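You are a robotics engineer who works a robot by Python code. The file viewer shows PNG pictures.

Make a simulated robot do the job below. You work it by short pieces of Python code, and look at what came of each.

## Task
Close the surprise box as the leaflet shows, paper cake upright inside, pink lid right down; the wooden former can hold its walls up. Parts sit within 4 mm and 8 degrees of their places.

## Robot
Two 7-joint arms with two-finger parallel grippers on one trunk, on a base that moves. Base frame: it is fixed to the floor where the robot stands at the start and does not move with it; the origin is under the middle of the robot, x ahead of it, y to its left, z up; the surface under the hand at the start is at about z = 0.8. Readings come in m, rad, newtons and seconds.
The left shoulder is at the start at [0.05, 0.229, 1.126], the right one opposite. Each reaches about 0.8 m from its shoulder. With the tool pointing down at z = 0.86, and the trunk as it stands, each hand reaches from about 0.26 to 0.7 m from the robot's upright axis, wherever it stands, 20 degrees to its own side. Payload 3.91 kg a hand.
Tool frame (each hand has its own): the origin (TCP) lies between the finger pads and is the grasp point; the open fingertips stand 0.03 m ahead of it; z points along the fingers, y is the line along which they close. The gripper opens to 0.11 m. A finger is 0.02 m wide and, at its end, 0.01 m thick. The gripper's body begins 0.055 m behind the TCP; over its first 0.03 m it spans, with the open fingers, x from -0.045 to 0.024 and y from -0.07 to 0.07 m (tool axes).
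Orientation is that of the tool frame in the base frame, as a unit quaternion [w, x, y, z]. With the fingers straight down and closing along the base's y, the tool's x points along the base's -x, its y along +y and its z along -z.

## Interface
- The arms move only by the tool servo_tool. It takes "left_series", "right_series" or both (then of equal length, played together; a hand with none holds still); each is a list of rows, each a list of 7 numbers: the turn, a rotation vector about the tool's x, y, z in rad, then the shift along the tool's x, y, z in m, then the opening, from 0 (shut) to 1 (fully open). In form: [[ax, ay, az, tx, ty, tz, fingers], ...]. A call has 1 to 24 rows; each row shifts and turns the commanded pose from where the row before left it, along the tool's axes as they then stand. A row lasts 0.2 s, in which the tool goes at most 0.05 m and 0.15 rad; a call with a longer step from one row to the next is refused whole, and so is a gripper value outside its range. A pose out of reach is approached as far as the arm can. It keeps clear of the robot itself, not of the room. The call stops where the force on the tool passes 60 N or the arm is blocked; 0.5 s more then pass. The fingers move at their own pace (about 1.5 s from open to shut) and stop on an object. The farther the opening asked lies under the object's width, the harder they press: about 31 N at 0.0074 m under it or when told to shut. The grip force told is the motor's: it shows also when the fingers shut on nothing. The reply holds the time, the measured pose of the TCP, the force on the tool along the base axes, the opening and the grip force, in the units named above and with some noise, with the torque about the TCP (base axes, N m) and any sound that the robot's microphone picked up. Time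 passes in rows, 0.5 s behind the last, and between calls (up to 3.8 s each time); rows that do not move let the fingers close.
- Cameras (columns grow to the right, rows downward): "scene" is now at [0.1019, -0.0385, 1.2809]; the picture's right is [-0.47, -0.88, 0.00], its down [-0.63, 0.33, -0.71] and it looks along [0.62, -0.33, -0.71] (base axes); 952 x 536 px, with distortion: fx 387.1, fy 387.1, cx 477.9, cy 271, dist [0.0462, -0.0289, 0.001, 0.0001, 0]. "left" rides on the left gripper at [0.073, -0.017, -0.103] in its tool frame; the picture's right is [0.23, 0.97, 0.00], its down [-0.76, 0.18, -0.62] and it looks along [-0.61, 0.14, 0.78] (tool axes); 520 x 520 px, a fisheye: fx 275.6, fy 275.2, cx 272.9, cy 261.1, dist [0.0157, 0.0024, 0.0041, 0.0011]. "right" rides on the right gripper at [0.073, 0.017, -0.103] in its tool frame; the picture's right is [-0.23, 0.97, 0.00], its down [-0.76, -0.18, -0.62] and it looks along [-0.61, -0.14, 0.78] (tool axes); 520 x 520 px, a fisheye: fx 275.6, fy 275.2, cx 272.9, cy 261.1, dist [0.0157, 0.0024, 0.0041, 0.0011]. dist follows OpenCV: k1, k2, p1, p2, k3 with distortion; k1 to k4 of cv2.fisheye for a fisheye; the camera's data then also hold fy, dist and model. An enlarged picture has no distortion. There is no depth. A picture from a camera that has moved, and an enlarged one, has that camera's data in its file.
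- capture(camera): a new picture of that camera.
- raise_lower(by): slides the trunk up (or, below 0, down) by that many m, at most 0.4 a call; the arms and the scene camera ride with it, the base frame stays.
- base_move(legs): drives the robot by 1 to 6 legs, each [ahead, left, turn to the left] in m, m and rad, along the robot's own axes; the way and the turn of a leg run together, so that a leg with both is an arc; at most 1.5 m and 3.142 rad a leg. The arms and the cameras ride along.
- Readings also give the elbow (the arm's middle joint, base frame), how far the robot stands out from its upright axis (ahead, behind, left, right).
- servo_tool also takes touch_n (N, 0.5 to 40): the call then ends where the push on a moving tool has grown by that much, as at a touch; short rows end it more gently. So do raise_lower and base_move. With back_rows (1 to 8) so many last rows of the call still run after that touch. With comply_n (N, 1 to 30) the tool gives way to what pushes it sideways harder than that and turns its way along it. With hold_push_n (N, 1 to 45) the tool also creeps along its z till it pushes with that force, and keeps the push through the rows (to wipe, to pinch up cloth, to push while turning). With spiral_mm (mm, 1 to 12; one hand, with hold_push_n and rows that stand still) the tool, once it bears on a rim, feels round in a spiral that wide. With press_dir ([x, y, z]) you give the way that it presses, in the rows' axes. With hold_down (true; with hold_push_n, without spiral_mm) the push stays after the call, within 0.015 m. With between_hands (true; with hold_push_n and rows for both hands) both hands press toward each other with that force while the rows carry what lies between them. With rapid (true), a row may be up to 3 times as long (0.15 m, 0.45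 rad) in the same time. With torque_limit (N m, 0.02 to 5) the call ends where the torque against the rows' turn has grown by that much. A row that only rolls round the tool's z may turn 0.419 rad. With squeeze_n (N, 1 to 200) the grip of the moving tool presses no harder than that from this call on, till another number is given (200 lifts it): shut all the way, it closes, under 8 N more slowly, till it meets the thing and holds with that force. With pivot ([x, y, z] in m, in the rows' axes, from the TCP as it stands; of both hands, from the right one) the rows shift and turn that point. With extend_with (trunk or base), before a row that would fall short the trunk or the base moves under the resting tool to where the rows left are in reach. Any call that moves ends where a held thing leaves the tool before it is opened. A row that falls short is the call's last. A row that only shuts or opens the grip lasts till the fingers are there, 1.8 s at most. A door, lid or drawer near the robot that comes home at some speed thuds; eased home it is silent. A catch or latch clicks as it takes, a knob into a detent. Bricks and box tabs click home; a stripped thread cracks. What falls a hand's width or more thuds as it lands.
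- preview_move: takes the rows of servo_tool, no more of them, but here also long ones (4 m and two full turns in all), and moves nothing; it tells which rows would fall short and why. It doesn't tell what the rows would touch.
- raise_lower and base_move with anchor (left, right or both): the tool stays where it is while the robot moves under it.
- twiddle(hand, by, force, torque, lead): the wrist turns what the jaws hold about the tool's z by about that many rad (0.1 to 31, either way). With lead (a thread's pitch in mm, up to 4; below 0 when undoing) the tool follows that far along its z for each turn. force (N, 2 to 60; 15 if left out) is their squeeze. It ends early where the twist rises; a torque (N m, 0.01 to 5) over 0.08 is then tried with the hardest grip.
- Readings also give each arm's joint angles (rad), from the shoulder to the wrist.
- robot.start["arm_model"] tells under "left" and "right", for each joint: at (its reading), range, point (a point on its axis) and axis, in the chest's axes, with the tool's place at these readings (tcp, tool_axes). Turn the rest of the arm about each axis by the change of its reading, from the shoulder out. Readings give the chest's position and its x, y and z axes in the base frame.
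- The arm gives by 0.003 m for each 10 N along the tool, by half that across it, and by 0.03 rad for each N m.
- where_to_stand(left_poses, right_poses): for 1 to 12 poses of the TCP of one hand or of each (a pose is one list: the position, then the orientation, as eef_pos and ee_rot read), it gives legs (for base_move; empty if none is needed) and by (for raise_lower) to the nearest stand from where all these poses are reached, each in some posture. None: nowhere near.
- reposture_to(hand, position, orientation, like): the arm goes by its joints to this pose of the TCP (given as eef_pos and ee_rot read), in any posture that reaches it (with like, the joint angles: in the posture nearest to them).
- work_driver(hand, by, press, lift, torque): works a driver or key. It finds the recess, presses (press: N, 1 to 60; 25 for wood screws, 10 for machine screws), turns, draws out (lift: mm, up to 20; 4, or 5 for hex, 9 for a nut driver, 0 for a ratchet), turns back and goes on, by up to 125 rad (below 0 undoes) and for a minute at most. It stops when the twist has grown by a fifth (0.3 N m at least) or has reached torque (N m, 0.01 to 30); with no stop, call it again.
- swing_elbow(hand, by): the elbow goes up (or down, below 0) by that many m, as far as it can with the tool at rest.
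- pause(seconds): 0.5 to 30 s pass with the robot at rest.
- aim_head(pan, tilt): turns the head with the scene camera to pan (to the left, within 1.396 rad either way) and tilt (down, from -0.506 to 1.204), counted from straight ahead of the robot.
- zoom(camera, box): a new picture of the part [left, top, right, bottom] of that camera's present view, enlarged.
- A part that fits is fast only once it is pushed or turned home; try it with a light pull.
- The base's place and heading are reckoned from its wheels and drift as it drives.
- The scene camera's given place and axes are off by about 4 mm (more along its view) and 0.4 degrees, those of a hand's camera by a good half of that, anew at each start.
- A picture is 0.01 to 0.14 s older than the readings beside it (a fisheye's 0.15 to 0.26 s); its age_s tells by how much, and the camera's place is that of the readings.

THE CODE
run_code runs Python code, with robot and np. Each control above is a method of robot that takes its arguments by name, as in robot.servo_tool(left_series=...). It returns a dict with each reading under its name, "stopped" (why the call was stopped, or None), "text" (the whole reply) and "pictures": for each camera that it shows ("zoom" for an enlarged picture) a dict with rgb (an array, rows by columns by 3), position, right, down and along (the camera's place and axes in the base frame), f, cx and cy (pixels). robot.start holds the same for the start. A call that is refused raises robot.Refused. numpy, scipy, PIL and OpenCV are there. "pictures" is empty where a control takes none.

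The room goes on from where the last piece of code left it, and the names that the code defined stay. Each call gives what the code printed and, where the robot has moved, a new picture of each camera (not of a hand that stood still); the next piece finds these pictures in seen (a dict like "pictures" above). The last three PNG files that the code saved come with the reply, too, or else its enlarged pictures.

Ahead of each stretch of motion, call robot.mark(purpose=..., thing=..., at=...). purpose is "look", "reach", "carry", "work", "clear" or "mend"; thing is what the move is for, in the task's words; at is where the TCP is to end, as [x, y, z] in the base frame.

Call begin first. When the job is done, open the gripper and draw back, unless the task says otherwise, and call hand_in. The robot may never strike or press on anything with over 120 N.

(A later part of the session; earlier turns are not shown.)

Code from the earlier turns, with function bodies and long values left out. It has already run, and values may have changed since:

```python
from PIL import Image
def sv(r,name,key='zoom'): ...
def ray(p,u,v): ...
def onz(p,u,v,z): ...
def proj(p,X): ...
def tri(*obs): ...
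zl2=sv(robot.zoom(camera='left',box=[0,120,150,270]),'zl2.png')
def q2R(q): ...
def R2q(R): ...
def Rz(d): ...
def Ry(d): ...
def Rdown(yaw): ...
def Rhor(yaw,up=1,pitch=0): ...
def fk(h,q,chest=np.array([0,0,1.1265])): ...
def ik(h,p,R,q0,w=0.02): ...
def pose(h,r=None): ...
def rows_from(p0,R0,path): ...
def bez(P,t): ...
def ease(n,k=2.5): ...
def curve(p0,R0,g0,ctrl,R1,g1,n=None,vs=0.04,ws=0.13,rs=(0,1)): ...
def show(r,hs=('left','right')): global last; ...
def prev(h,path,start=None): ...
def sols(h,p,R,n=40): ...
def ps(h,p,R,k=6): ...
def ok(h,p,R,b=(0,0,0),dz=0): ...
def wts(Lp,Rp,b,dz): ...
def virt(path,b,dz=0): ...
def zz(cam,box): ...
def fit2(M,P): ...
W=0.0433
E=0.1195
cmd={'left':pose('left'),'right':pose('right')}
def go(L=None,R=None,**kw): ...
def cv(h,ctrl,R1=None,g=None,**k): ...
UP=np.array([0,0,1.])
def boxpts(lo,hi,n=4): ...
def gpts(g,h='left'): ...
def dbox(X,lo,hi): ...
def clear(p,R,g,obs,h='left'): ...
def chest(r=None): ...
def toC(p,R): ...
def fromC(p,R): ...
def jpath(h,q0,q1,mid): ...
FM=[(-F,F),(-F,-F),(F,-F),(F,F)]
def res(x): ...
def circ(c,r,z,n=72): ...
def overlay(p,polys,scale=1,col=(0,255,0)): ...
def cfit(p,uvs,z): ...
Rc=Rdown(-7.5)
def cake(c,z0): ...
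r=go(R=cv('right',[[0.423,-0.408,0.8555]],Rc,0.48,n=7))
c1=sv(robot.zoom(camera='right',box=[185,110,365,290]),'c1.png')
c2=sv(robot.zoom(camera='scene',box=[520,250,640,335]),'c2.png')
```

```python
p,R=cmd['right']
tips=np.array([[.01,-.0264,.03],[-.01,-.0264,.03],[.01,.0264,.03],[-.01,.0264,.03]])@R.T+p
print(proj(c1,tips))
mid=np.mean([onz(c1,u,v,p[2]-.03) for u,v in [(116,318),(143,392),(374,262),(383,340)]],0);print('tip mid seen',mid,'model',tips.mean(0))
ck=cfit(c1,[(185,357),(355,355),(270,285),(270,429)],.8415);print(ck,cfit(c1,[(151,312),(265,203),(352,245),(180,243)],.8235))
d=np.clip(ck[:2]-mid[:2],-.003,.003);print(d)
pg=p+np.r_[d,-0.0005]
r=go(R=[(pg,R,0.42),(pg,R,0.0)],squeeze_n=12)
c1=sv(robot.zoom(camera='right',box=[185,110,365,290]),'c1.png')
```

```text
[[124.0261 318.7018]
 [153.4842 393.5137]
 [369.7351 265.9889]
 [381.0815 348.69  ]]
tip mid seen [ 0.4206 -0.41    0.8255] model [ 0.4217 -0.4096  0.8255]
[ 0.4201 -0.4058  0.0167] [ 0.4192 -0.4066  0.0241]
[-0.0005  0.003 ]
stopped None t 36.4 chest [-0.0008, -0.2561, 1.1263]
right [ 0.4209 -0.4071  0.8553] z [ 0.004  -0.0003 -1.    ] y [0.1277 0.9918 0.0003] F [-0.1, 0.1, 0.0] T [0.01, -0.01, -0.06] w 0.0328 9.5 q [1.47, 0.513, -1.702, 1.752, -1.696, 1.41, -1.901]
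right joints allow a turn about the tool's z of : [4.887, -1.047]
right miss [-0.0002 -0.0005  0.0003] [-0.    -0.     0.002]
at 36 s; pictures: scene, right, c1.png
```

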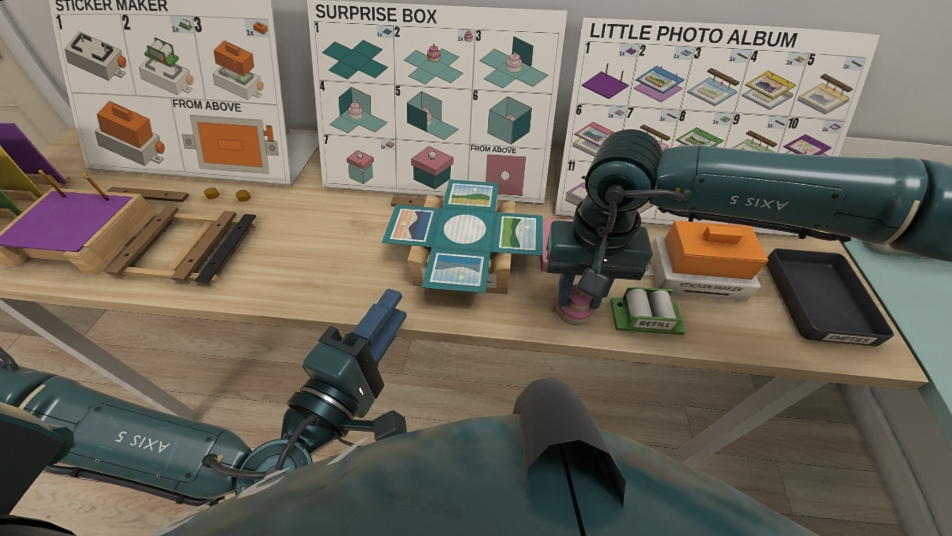

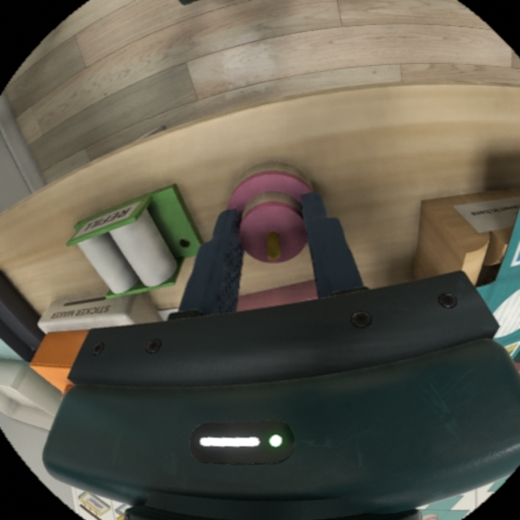

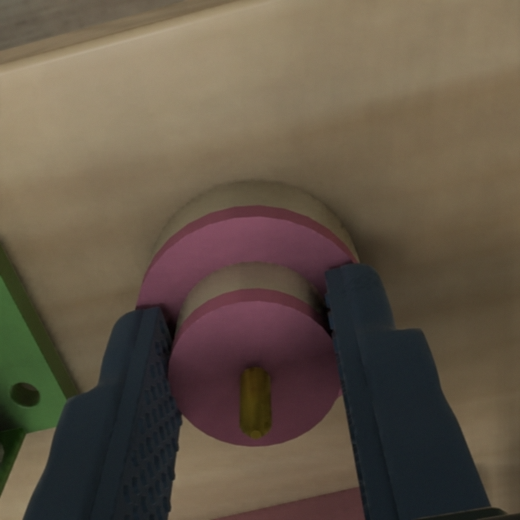

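```python
p,R=cmd['right']
tgt=np.array([0.537,-0.250,0.922])
path=cv('right',[p+UP*0.13,tgt+UP*0.065+[-0.01,-0.015,0],tgt],Rc,vs=0.03)
print(np.array([a[0] for a in path]))
robot.mark(purpose='carry',thing='paper cake',at=[0.537,-0.250,0.914])
r=go(R=path)
c1=sv(robot.zoom(camera='right',box=[130,40,410,320]),'c1.png')
f1=sv(robot.zoom(camera='scene',box=[360,160,570,320]),'f1.png')
b2=sv(robot.zoom(camera='left',box=[170,30,390,250]),'b2.png')
```

```text
[[ 0.421  -0.4069  0.8635]
 [ 0.4226 -0.4048  0.8825]
 [ 0.4283 -0.3972  0.9082]
 [ 0.438  -0.3842  0.9303]
 [ 0.4509 -0.3668  0.947 ]
 [ 0.4659 -0.3467  0.9579]
 [ 0.4819 -0.3251  0.9634]
 [ 0.4982 -0.3031  0.9634]
 [ 0.5141 -0.2816  0.9576]
 [ 0.5283 -0.2623  0.9444]
 [ 0.5353 -0.2525  0.9297]
 [ 0.537  -0.25    0.922 ]]
stopped None t 39.3 chest [-0.0008, -0.2561, 1.1263]
right [ 0.5379 -0.2476  0.9218] z [-0.0003 -0.004  -1.    ] y [ 0.1277  0.9918 -0.004 ] F [-1.1, 0.2, 0.0] T [0.02, 0.02, 0.02] w 0.0328 10.1 q [1.557, -0.178, -1.607, 0.812, -1.559, 1.539, -2.166]
right joints allow a turn about the tool's z of : [5.061, -0.698]
right miss [ 0.0009  0.0024 -0.0002] [-0.004   0.0003  0.0028]
at 39 s; pictures: scene, right, c1.png, f1.png, b2.png
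```

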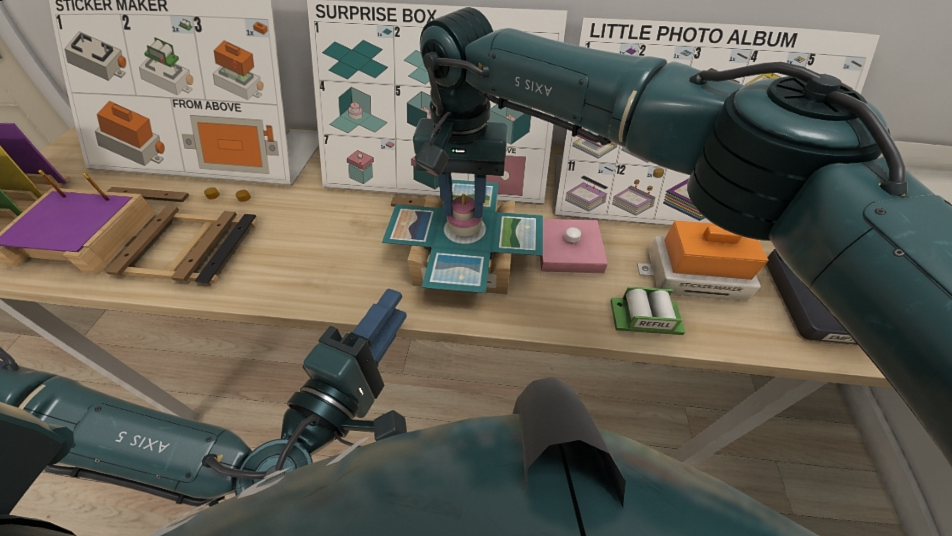

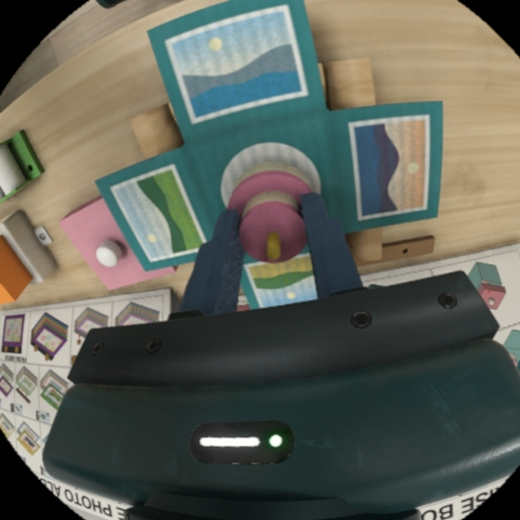

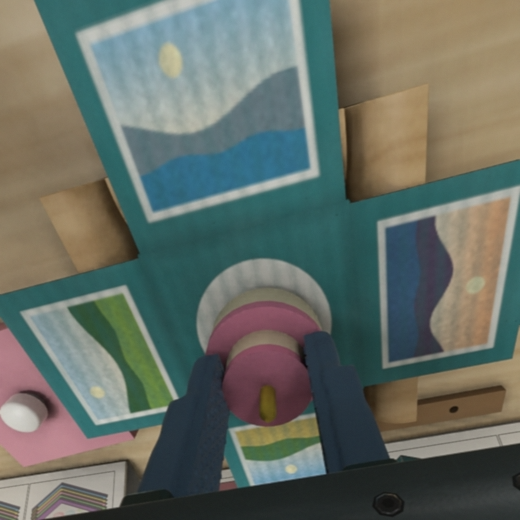

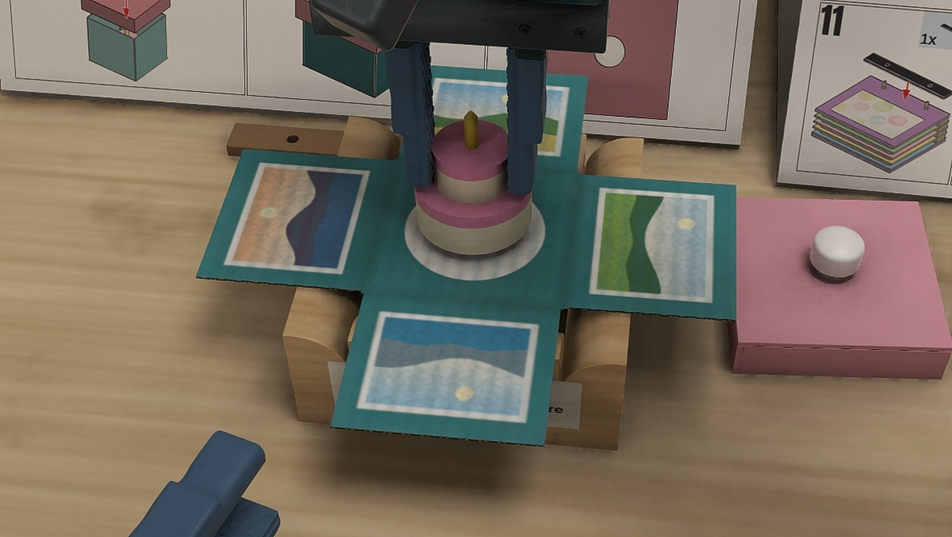

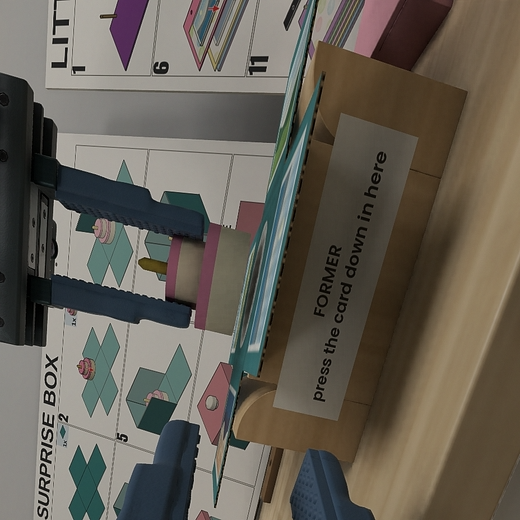

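```python
p,R=cmd['right']
print('hand: circle',cfit(c1,[(197,322),(263,258),(332,322),(215,278),(310,275)],.859),'cake',cfit(c1,[(222,385),(311,385),(267,346),(267,426)],p[2]-.0138))
print('hand: card',fit2([(-.044,.044),(-.044,-.044),(W,-E),(W,E),(-W,-E)],[onz(c1,*a,.859) for a in [(348,202),(138,257),(88,438),(513,359),(0,294)]]))
print('hand: former',fit2([FM[0],FM[1],FM[3]],[onz(c1,*a,.858) for a in [(428,84),(41,197),(417,421)]]))
print('scene: circle',cfit(f1,[(404,230),(546,231),(473,280),(425,267),(522,267)],.864),'cake bottom',cfit(f1,[(474,255),(435,244),(513,244),(419,222),(530,222)],.805+p[2]-.8553),'top',cfit(f1,[(471,122),(471,173),(432,147),(510,147)],.846+p[2]-.8553))
```

```text
hand: circle [ 0.536  -0.2498  0.0323] cake [ 0.5384 -0.2495  0.0174]
hand: card (array([ 0.5362, -0.2491]), np.float64(-7.86), np.float64(0.9874), np.float64(0.0043))
hand: former (array([ 0.5373, -0.2499]), np.float64(-7.77), np.float64(1.0024), np.float64(0.0007))
scene: circle [ 0.5378 -0.2514  0.0323] cake bottom [ 0.5389 -0.2515  0.0253] top [ 0.5373 -0.251   0.0166]
at 39 s; pictures: none, as the robot has not moved
```

```python
xy=p[:2]+[-0.0008,0.0]
robot.mark(purpose='work',thing='surprise box',at=[float(xy[0]),float(xy[1]),0.856])
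r=go(R=cv('right',[[*xy,0.914],[*xy,0.888]],R,n=9),touch_n=8)
f1=sv(robot.zoom(camera='scene',box=[360,160,570,320]),'f1.png')
b2=sv(robot.zoom(camera='left',box=[170,30,390,250]),'b2.png')
```

```text
stopped stopped in row 8 (right hand): the force on the tool changed by as much as was asked; the commanded pose now lies on the row's line, as far along as the tool got t 41.4 chest [-0.0009, -0.2562, 1.1263]
right [ 0.5388 -0.2487  0.9   ] z [ 0.008  -0.0005 -1.    ] y [0.1337 0.991  0.0005] F [1.0, -0.1, 3.0] T [0.04, -0.05, 0.01] w 0.0328 10.5 q [1.524, -0.175, -1.627, 0.813, -1.578, 1.499, -2.162]
right joints allow a turn about the tool's z of : [5.061, -0.698]
stopped in row 8 (right hand) : the force on the tool changed by as much as was asked; the commanded pose now lies on the row's line, as far along as the tool got
right miss [ 0.0017 -0.0011  0.012 ] [ 0.0035 -0.0082 -0.006 ]
at 41 s; pictures: scene, right, f1.png, b2.png
```

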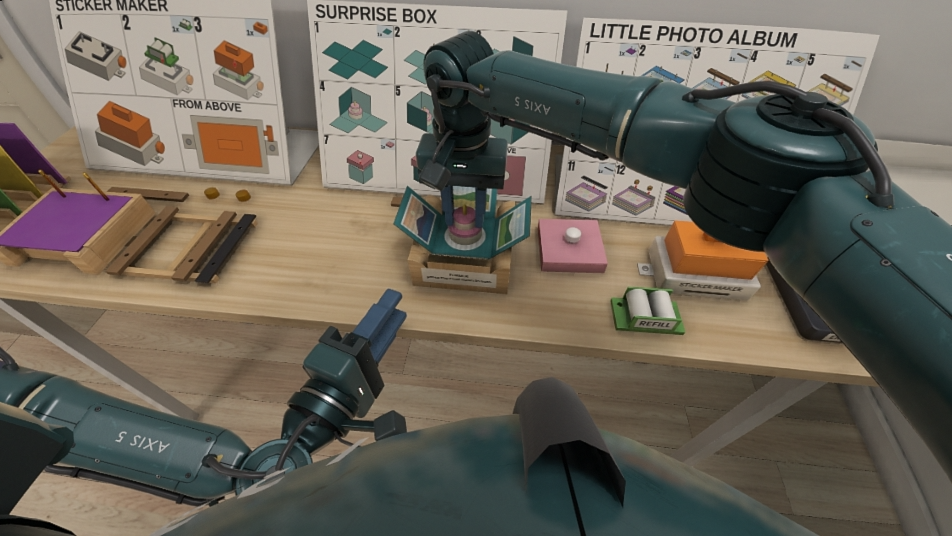

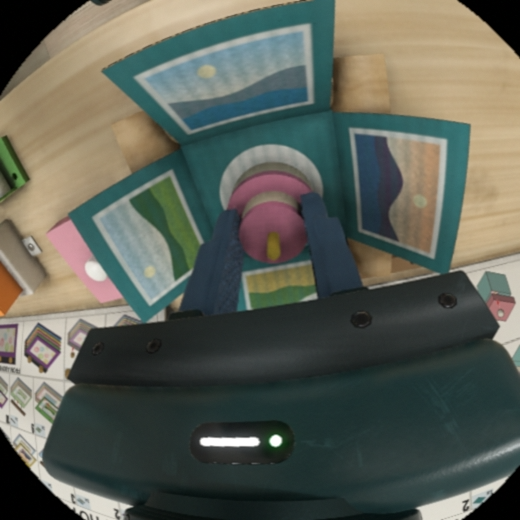

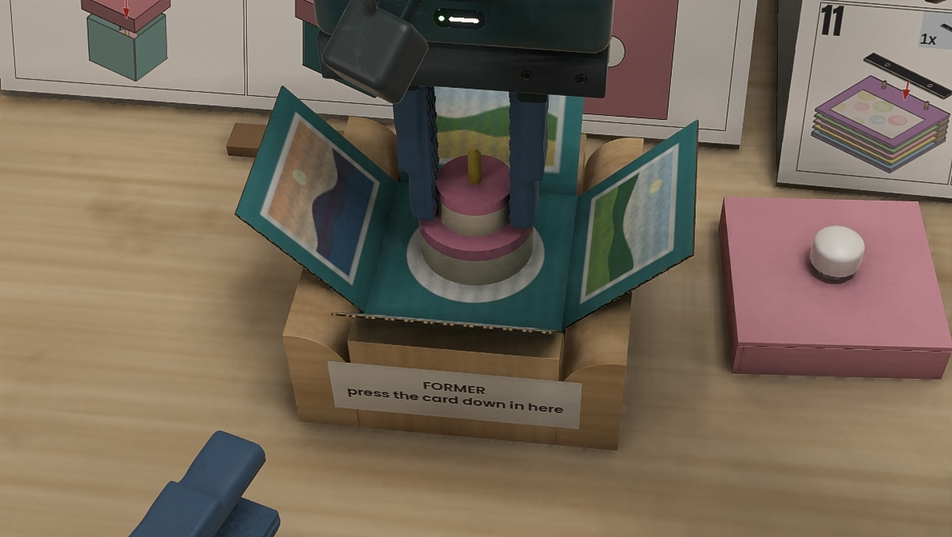

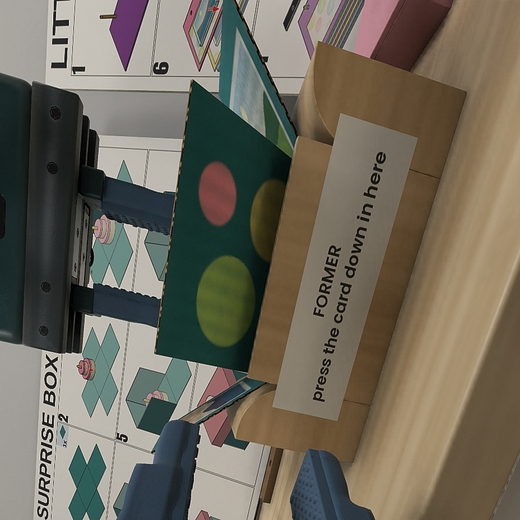

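```python
p,R=cmd['right'];s=seen['right']
c1=sv(robot.zoom(camera='right',box=[100,30,420,350]),'c1.png')
for zb in (0.848,0.85,0.852): print('scene circle',zb,cfit(f1,[(406,253),(544,254),(474,302),(427,289),(522,289)],zb),fit2([(-.044,.044),(-.044,-.044),(.044,-.044),(.044,.044)],[onz(f1,*a,zb) for a in [(364,312),(565,329),(577,196),(400,182)]]))
print('hand base',onz(s,332,111,p[2]-.0545),onz(s,181,147,p[2]-.0545),'former',onz(s,385,54,.858),onz(s,112,125,.858))
```

```text
scene circle 0.848 [ 0.5393 -0.2511  0.0321] (array([ 0.5394, -0.2517]), np.float64(-7.67), np.float64(0.9979), np.float64(0.0013))
scene circle 0.85 [ 0.5373 -0.2511  0.0319] (array([ 0.5374, -0.2517]), np.float64(-7.67), np.float64(0.9932), np.float64(0.0013))
scene circle 0.852 [ 0.5353 -0.2512  0.0318] (array([ 0.5354, -0.2518]), np.float64(-7.67), np.float64(0.9885), np.float64(0.0013))
hand base [ 0.498  -0.1995  0.8455] [ 0.4861 -0.2879  0.8455] former [ 0.4732 -0.1659  0.858 ] [ 0.4536 -0.3138  0.858 ]
at 41 s; pictures: c1.png
```

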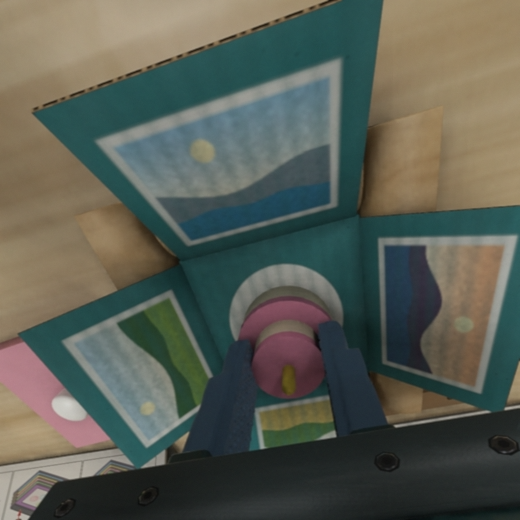

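```python
p,R=cmd['right']
r=go(R=cv('right',[p+[-0.0006,0,0.855-p[2]]],R,n=12),touch_n=17)
f1=sv(robot.zoom(camera='scene',box=[360,160,570,320]),'f1.png')
b2=sv(robot.zoom(camera='left',box=[170,30,390,250]),'b2.png')
```

```text
stopped None t 44.1 chest [-0.001, -0.2561, 1.1264]
right [ 0.5387 -0.2487  0.8568] z [ 0.0041  0.0017 -1.    ] y [0.1317 0.9913 0.0023] F [0.6, 0.6, 2.0] T [-0.01, -0.05, 0.01] w 0.0328 9.7 q [1.447, -0.188, -1.665, 0.778, -1.611, 1.431, -2.178]
right joints allow a turn about the tool's z of : [5.061, -0.698]
right miss [0.0005 0.     0.0018] [0.0023 0.0039 0.002 ]
at 44 s; pictures: scene, right, f1.png, b2.png
```

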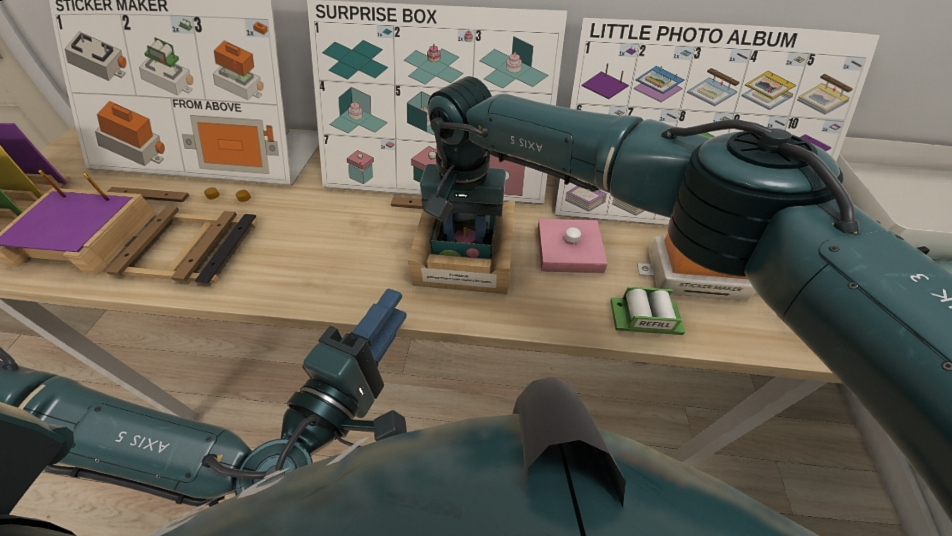

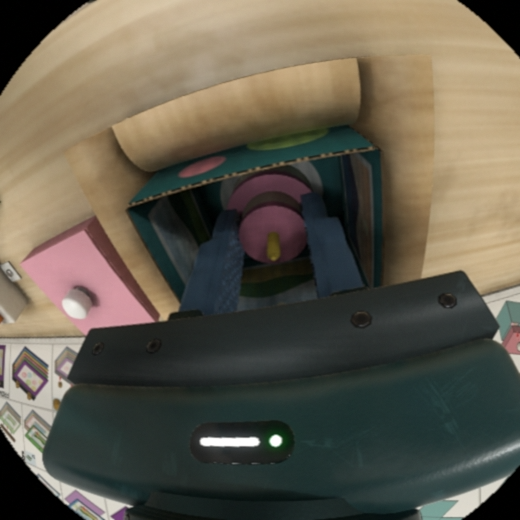

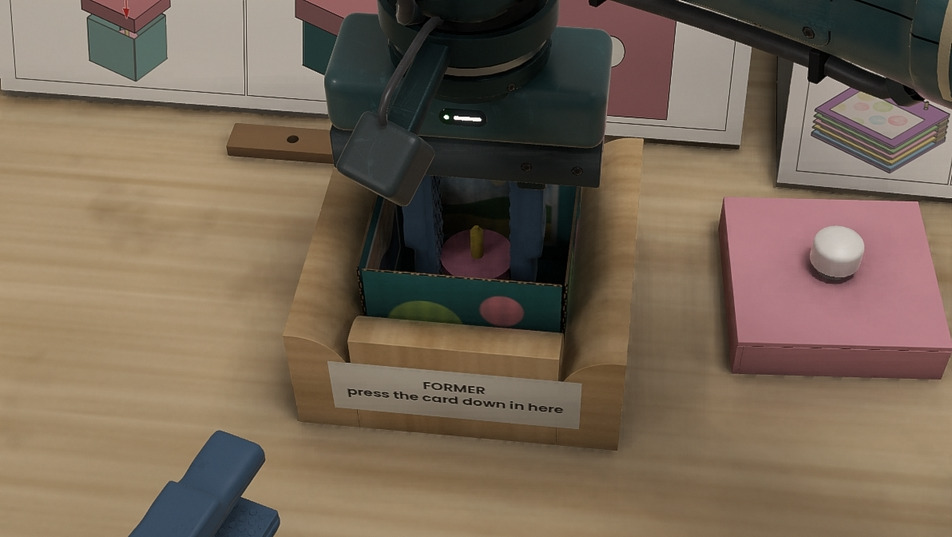

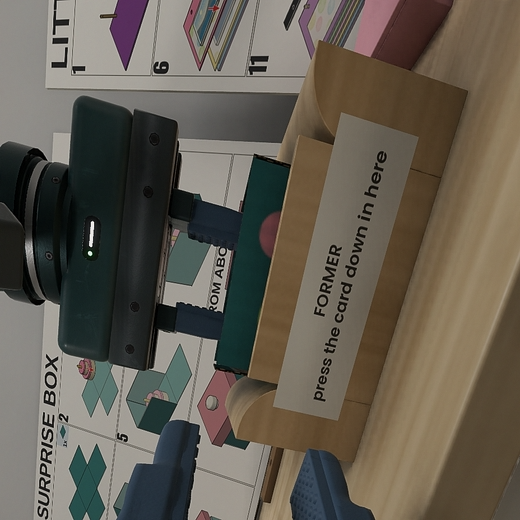

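```python
p,R=cmd['right']
r=go(R=[(p-UP*0.0012*k,R,0.0) for k in (1,2,3)],touch_n=4)
c1=robot.zoom(camera='right',box=[190,120,360,290])['pictures']['zoom']
def bright(a,g=0.55): return (255*(a/255.)**g).astype(np.uint8)
Image.fromarray(bright(c1['rgb'])).resize((1040,1040),Image.BICUBIC).save('c1.png')
```

```text
stopped stopped in row 3 (right hand): the force on the tool changed by as much as was asked; the commanded pose now lies on the row's line, as far along as the tool got t 45.3 chest [-0.0009, -0.2561, 1.1262]
right [ 0.5387 -0.2488  0.8568] z [ 0.004  -0.0003 -1.    ] y [0.1317 0.9913 0.0003] F [0.6, 0.1, 0.1] T [-0.05, -0.04, -0.06] w 0.0328 9.7 q [1.447, -0.188, -1.665, 0.778, -1.609, 1.431, -2.178]
right joints allow a turn about the tool's z of : [5.061, -0.698]
stopped in row 3 (right hand) : the force on the tool changed by as much as was asked; the commanded pose now lies on the row's line, as far along as the tool got
right miss [ 0.     -0.0001  0.0036] [-0.002   0.0001 -0.    ]
at 45 s; pictures: scene, c1.png
```

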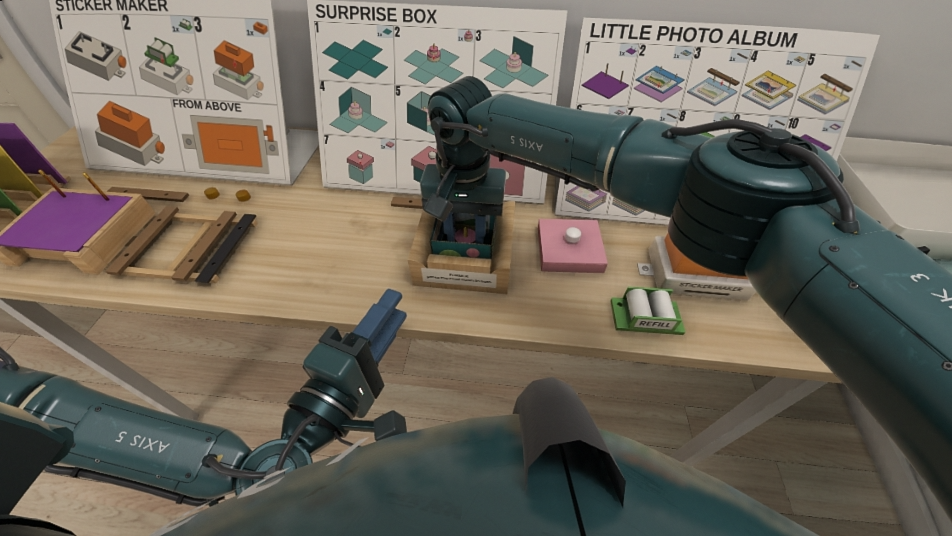

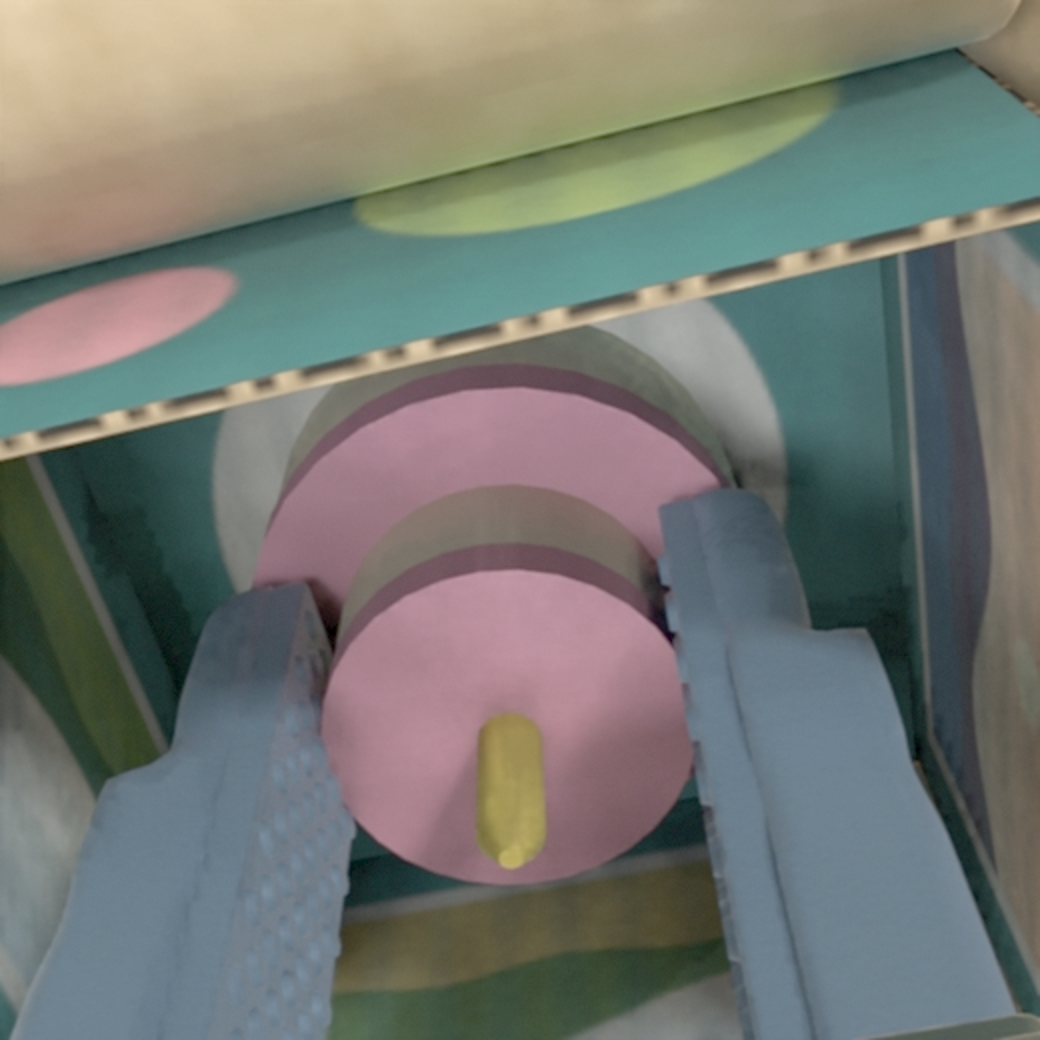

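```python
h=lambda L:[(u/2-.25,v/2-.25) for u,v in L]
zb=0.8018
print('circle',cfit(c1,h([(212,490),(222,415),(236,585),(712,303),(765,370),(787,470)]),zb))
print('cake bottom',cfit(c1,h([(287,470),(330,392),(600,328),(680,385),(728,465)]),zb))
print('cake tier',cfit(c1,h([(262,560),(350,445),(515,388),(650,425),(722,490)]),zb+.023))
print('cake top',cfit(c1,h([(323,720),(510,570),(690,740),(510,884),(380,615),(640,620)]),zb+.041))
print('candle',onz(c1,255.5,429,zb+.058))
print('scene candle',onz(f1,476.5,227,.8063+.058),cfit(f1,[(441,252),(512,252),(476,229)],.8063+.041))
print('scene box',onz(f1,362,269,.881),onz(f1,564,285,.881))
```

```text
circle [ 0.537  -0.2498  0.0324]
cake bottom [ 0.5405 -0.2502  0.0261]
cake tier [ 0.5401 -0.2499  0.0261]
cake top [ 0.5402 -0.2504  0.0173]
candle [ 0.5411 -0.2504  0.8598]
scene candle [ 0.5389 -0.2521  0.8643] [ 0.539  -0.2517  0.0166]
scene box [ 0.4966 -0.2039  0.881 ] [ 0.4853 -0.2892  0.881 ]
at 45 s; pictures: none, as the robot has not moved
```

```python
def sq(c,hw,z,yaw):
    return np.array([[*(np.array(c)+(Rz(yaw)@[a*hw,b*hw,0])[:2]),z] for a,b in [(-1,1),(-1,-1),(1,-1),(1,1),(-1,1)]])
cb=dict(c1);cb['rgb']=bright(c1['rgb'])
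im=overlay(cb,[circ([0.537,-0.2498],.0323,zb),sq([0.537,-0.2498],.0435,zb,-7.6),sq([0.537,-0.2498],.0445,.8765,-7.6)],2)
cb2=dict(cb);Image.fromarray(im).save('c1.png')
s=robot.capture(camera='right')['pictures']['right']
im=overlay(s,[sq([0.537,-0.2498],.073,.858,-7.6),sq([0.537,-0.2498],.0445,.8765,-7.6)],2);Image.fromarray(im).save('c2.png')
print(cmd['right'][0],s['position'])
```

```text
[ 0.5387 -0.2488  0.8568] [ 0.4674 -0.2232  0.9591]
at 45 s; pictures: c1.png, c2.png
```

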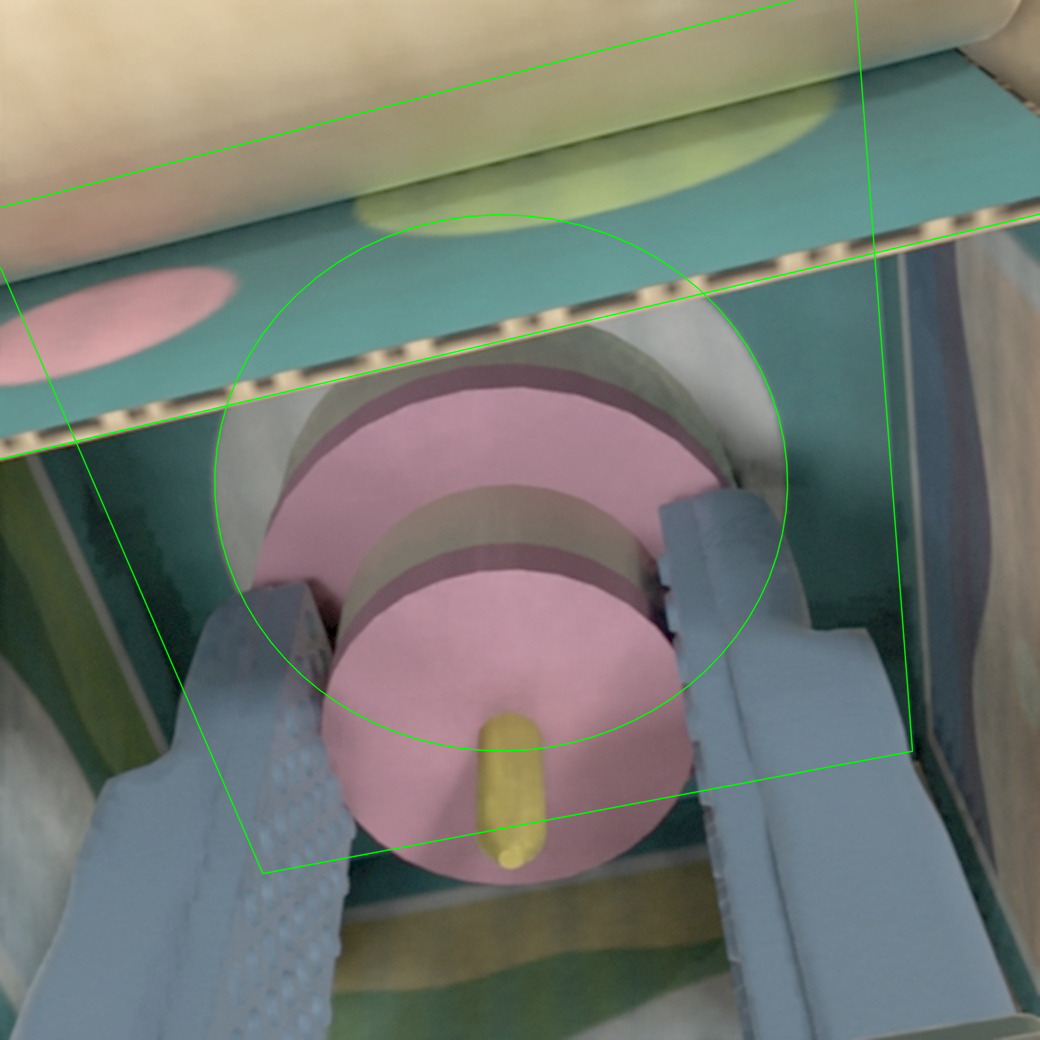

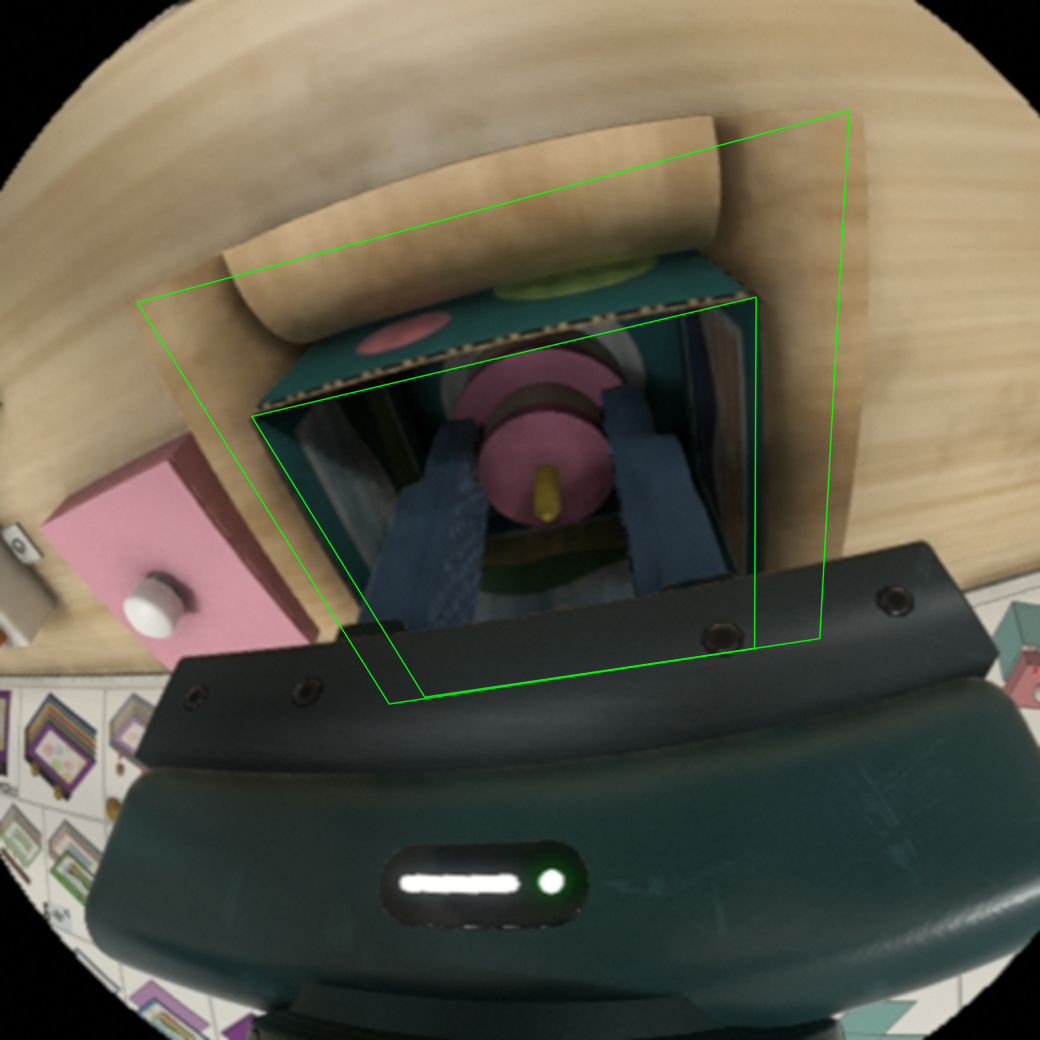

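```python
p,R=cmd['right']
robot.mark(purpose='carry',thing='paper cake',at=[float(p[0]-.003),float(p[1]+.0004),float(p[2])])
r=go(R=[(p+[-0.0015,0.0002,0.0006],R,0.0),(p+[-0.003,0.0004,0.0],R,0.0)])
c1=robot.zoom(camera='right',box=[190,120,360,290])['pictures']['zoom']
Image.fromarray(bright(c1['rgb'])).resize((1040,1040),Image.BICUBIC).save('c1.png')
```

```text
stopped None t 45.9 chest [-0.0008, -0.2562, 1.1263]
right [ 0.5349 -0.248   0.8563] z [ 0.004  -0.0003 -1.    ] y [0.1317 0.9913 0.0003] F [0.2, 0.0, 0.5] T [-0.03, -0.02, 0.0] w 0.0328 9.4 q [1.449, -0.18, -1.667, 0.803, -1.611, 1.431, -2.162]
right joints allow a turn about the tool's z of : [5.061, -0.698]
right miss [-0.0008  0.0004 -0.0005] [0. 0. 0.]
at 46 s; pictures: scene, c1.png
```

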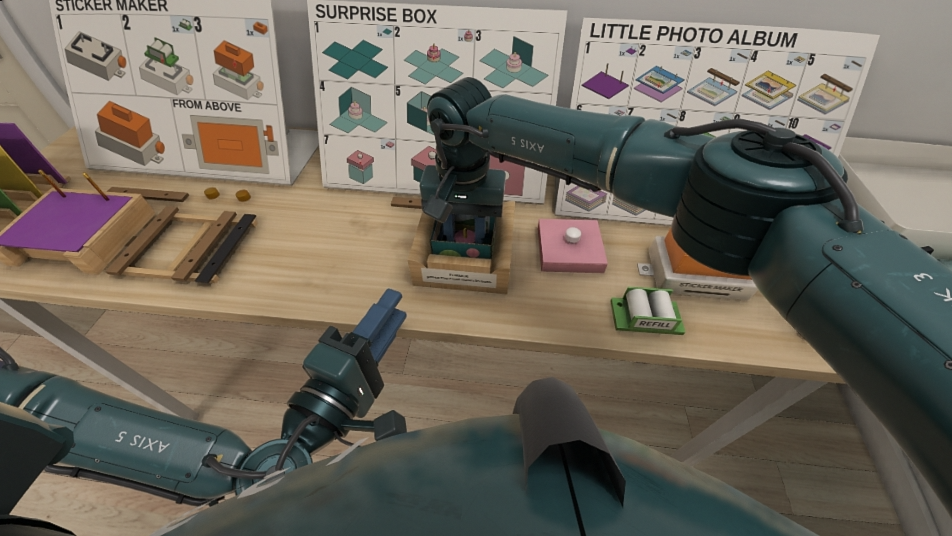

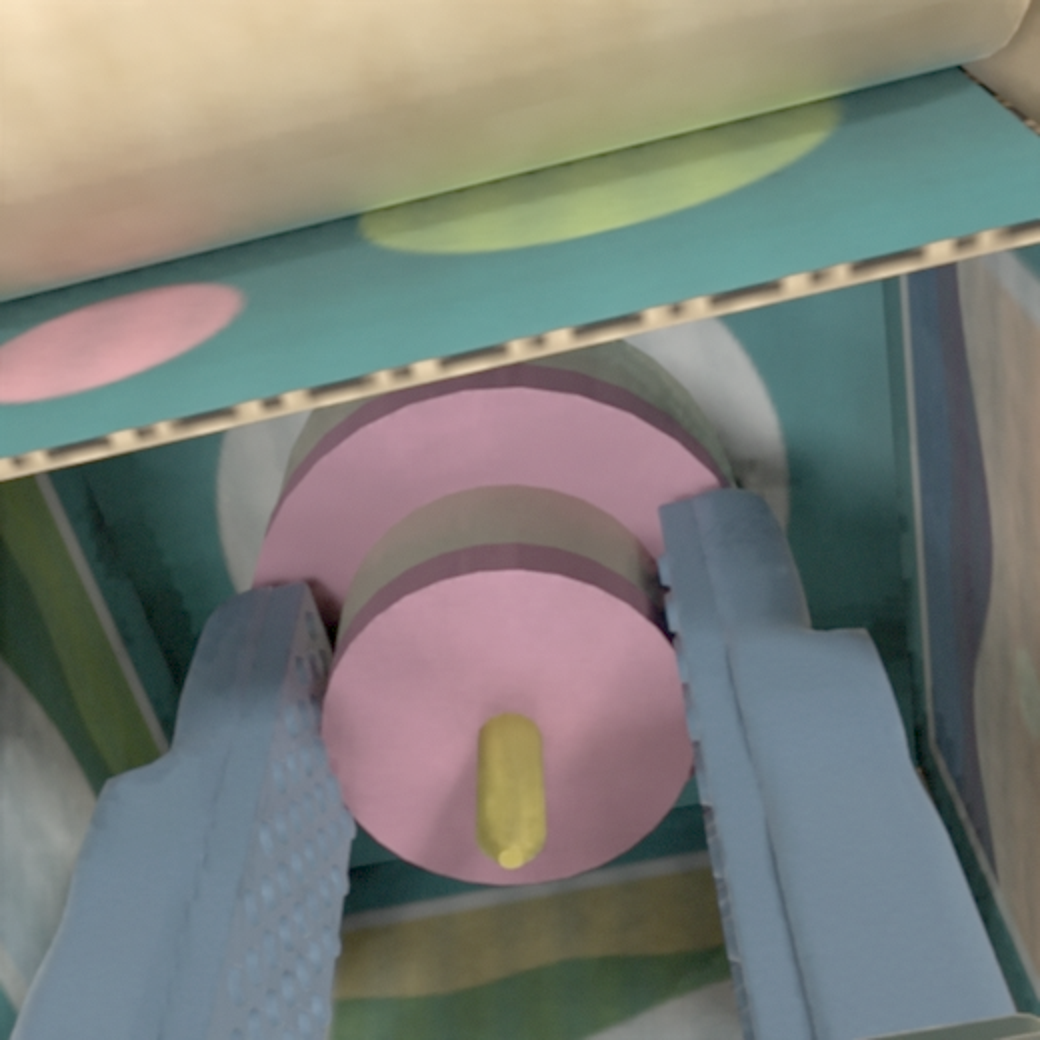

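```python
c1=robot.zoom(camera='right',box=[190,120,360,290])['pictures']['zoom'];print(c1['position'],c1['age_s'])
cb=dict(c1);cb['rgb']=bright(c1['rgb'])
ck=cfit(c1,h([(323,720),(510,570),(690,740),(510,884),(380,615),(640,620)]),zb+.041);print(ck)
Image.fromarray(overlay(cb,[circ(ck,.0323,zb),sq(ck[:2],.0442,zb,-7.6),sq(ck[:2],.0445,.8765,-7.6)],2)).save('c1.png')
```

```text
[ 0.4638 -0.2218  0.9567] 0.232
[ 0.535  -0.2486  0.0169]
at 46 s; pictures: c1.png
```

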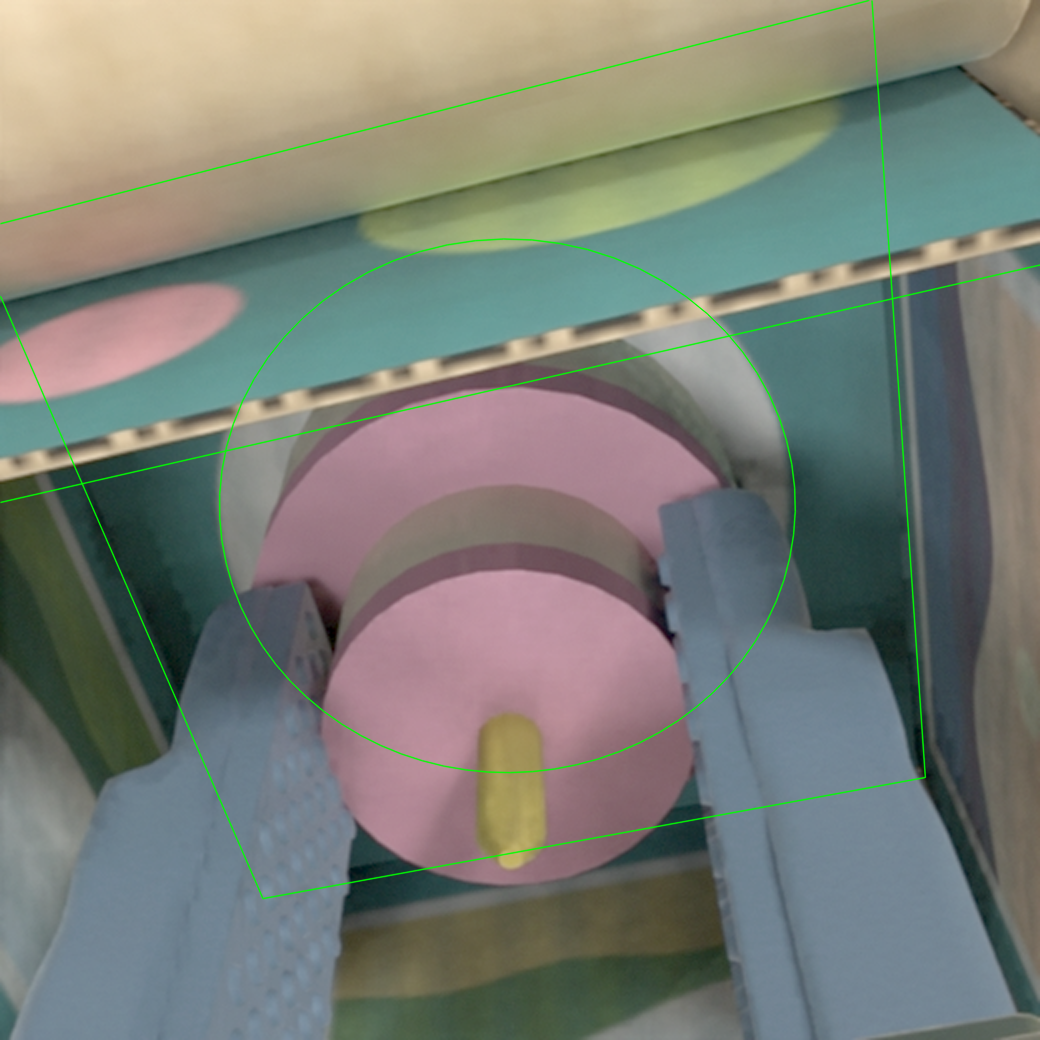

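```python
f2=sv(robot.zoom(camera='scene',box=[360,160,570,320]),'f2.png');print(f2['age_s'],f2['position'],f1['position'])
Image.fromarray(np.hstack([bright(f['rgb'][200:340,400:560]) for f in (f1,f2)])).resize((1600,700),Image.BICUBIC).save('cmp.png')
```

```text
0.051 [ 0.1057 -0.2617  1.2742] [ 0.1055 -0.2617  1.2743]
at 46 s; pictures: f2.png, cmp.png
```

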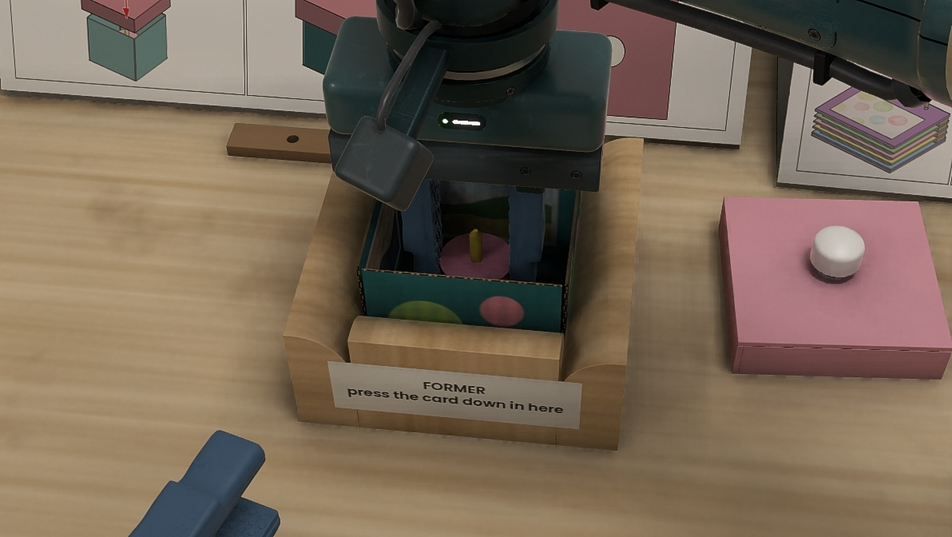

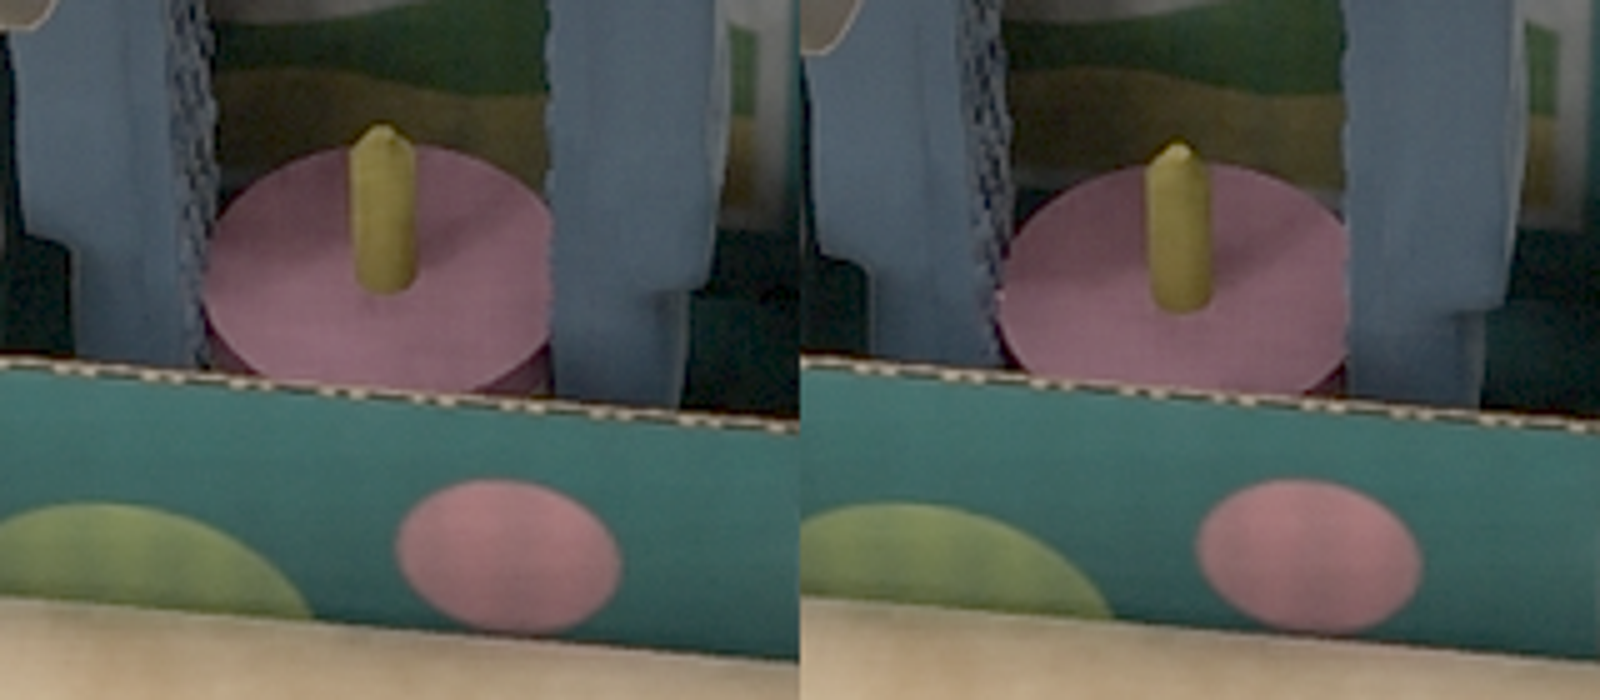

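```python
p,R=cmd['right']
robot.mark(purpose='clear',thing='paper cake',at=[float(p[0]),float(p[1]),0.93])
r=go(R=[(p,R,0.39)]+curve(p,R,.39,[np.array([p[0],p[1],0.93])],R,.39,n=6))
c1=robot.zoom(camera='right',box=[170,80,380,290])['pictures']['zoom']
Image.fromarray(bright(c1['rgb'],.7)).resize((1040,1040),Image.BICUBIC).save('c1.png')
f2=sv(robot.zoom(camera='scene',box=[400,180,620,305]),'f2.png')
b2=sv(robot.zoom(camera='left',box=[200,30,390,220]),'b2.png')
```

```text
stopped None t 48.0 chest [-0.0008, -0.2561, 1.1263]
right [ 0.5339 -0.2477  0.9282] z [-0.0039  0.0023 -1.    ] y [0.1317 0.9913 0.0017] F [0.2, 0.0, 0.1] T [0.04, 0.01, -0.01] w 0.0428 0.1 q [1.569, -0.161, -1.602, 0.846, -1.548, 1.55, -2.147]
right joints allow a turn about the tool's z of : [5.061, -0.873]
right miss [-0.001   0.0003 -0.0018] [0.0025 0.0078 0.    ]
at 48 s; pictures: scene, right, c1.png, f2.png, b2.png
```

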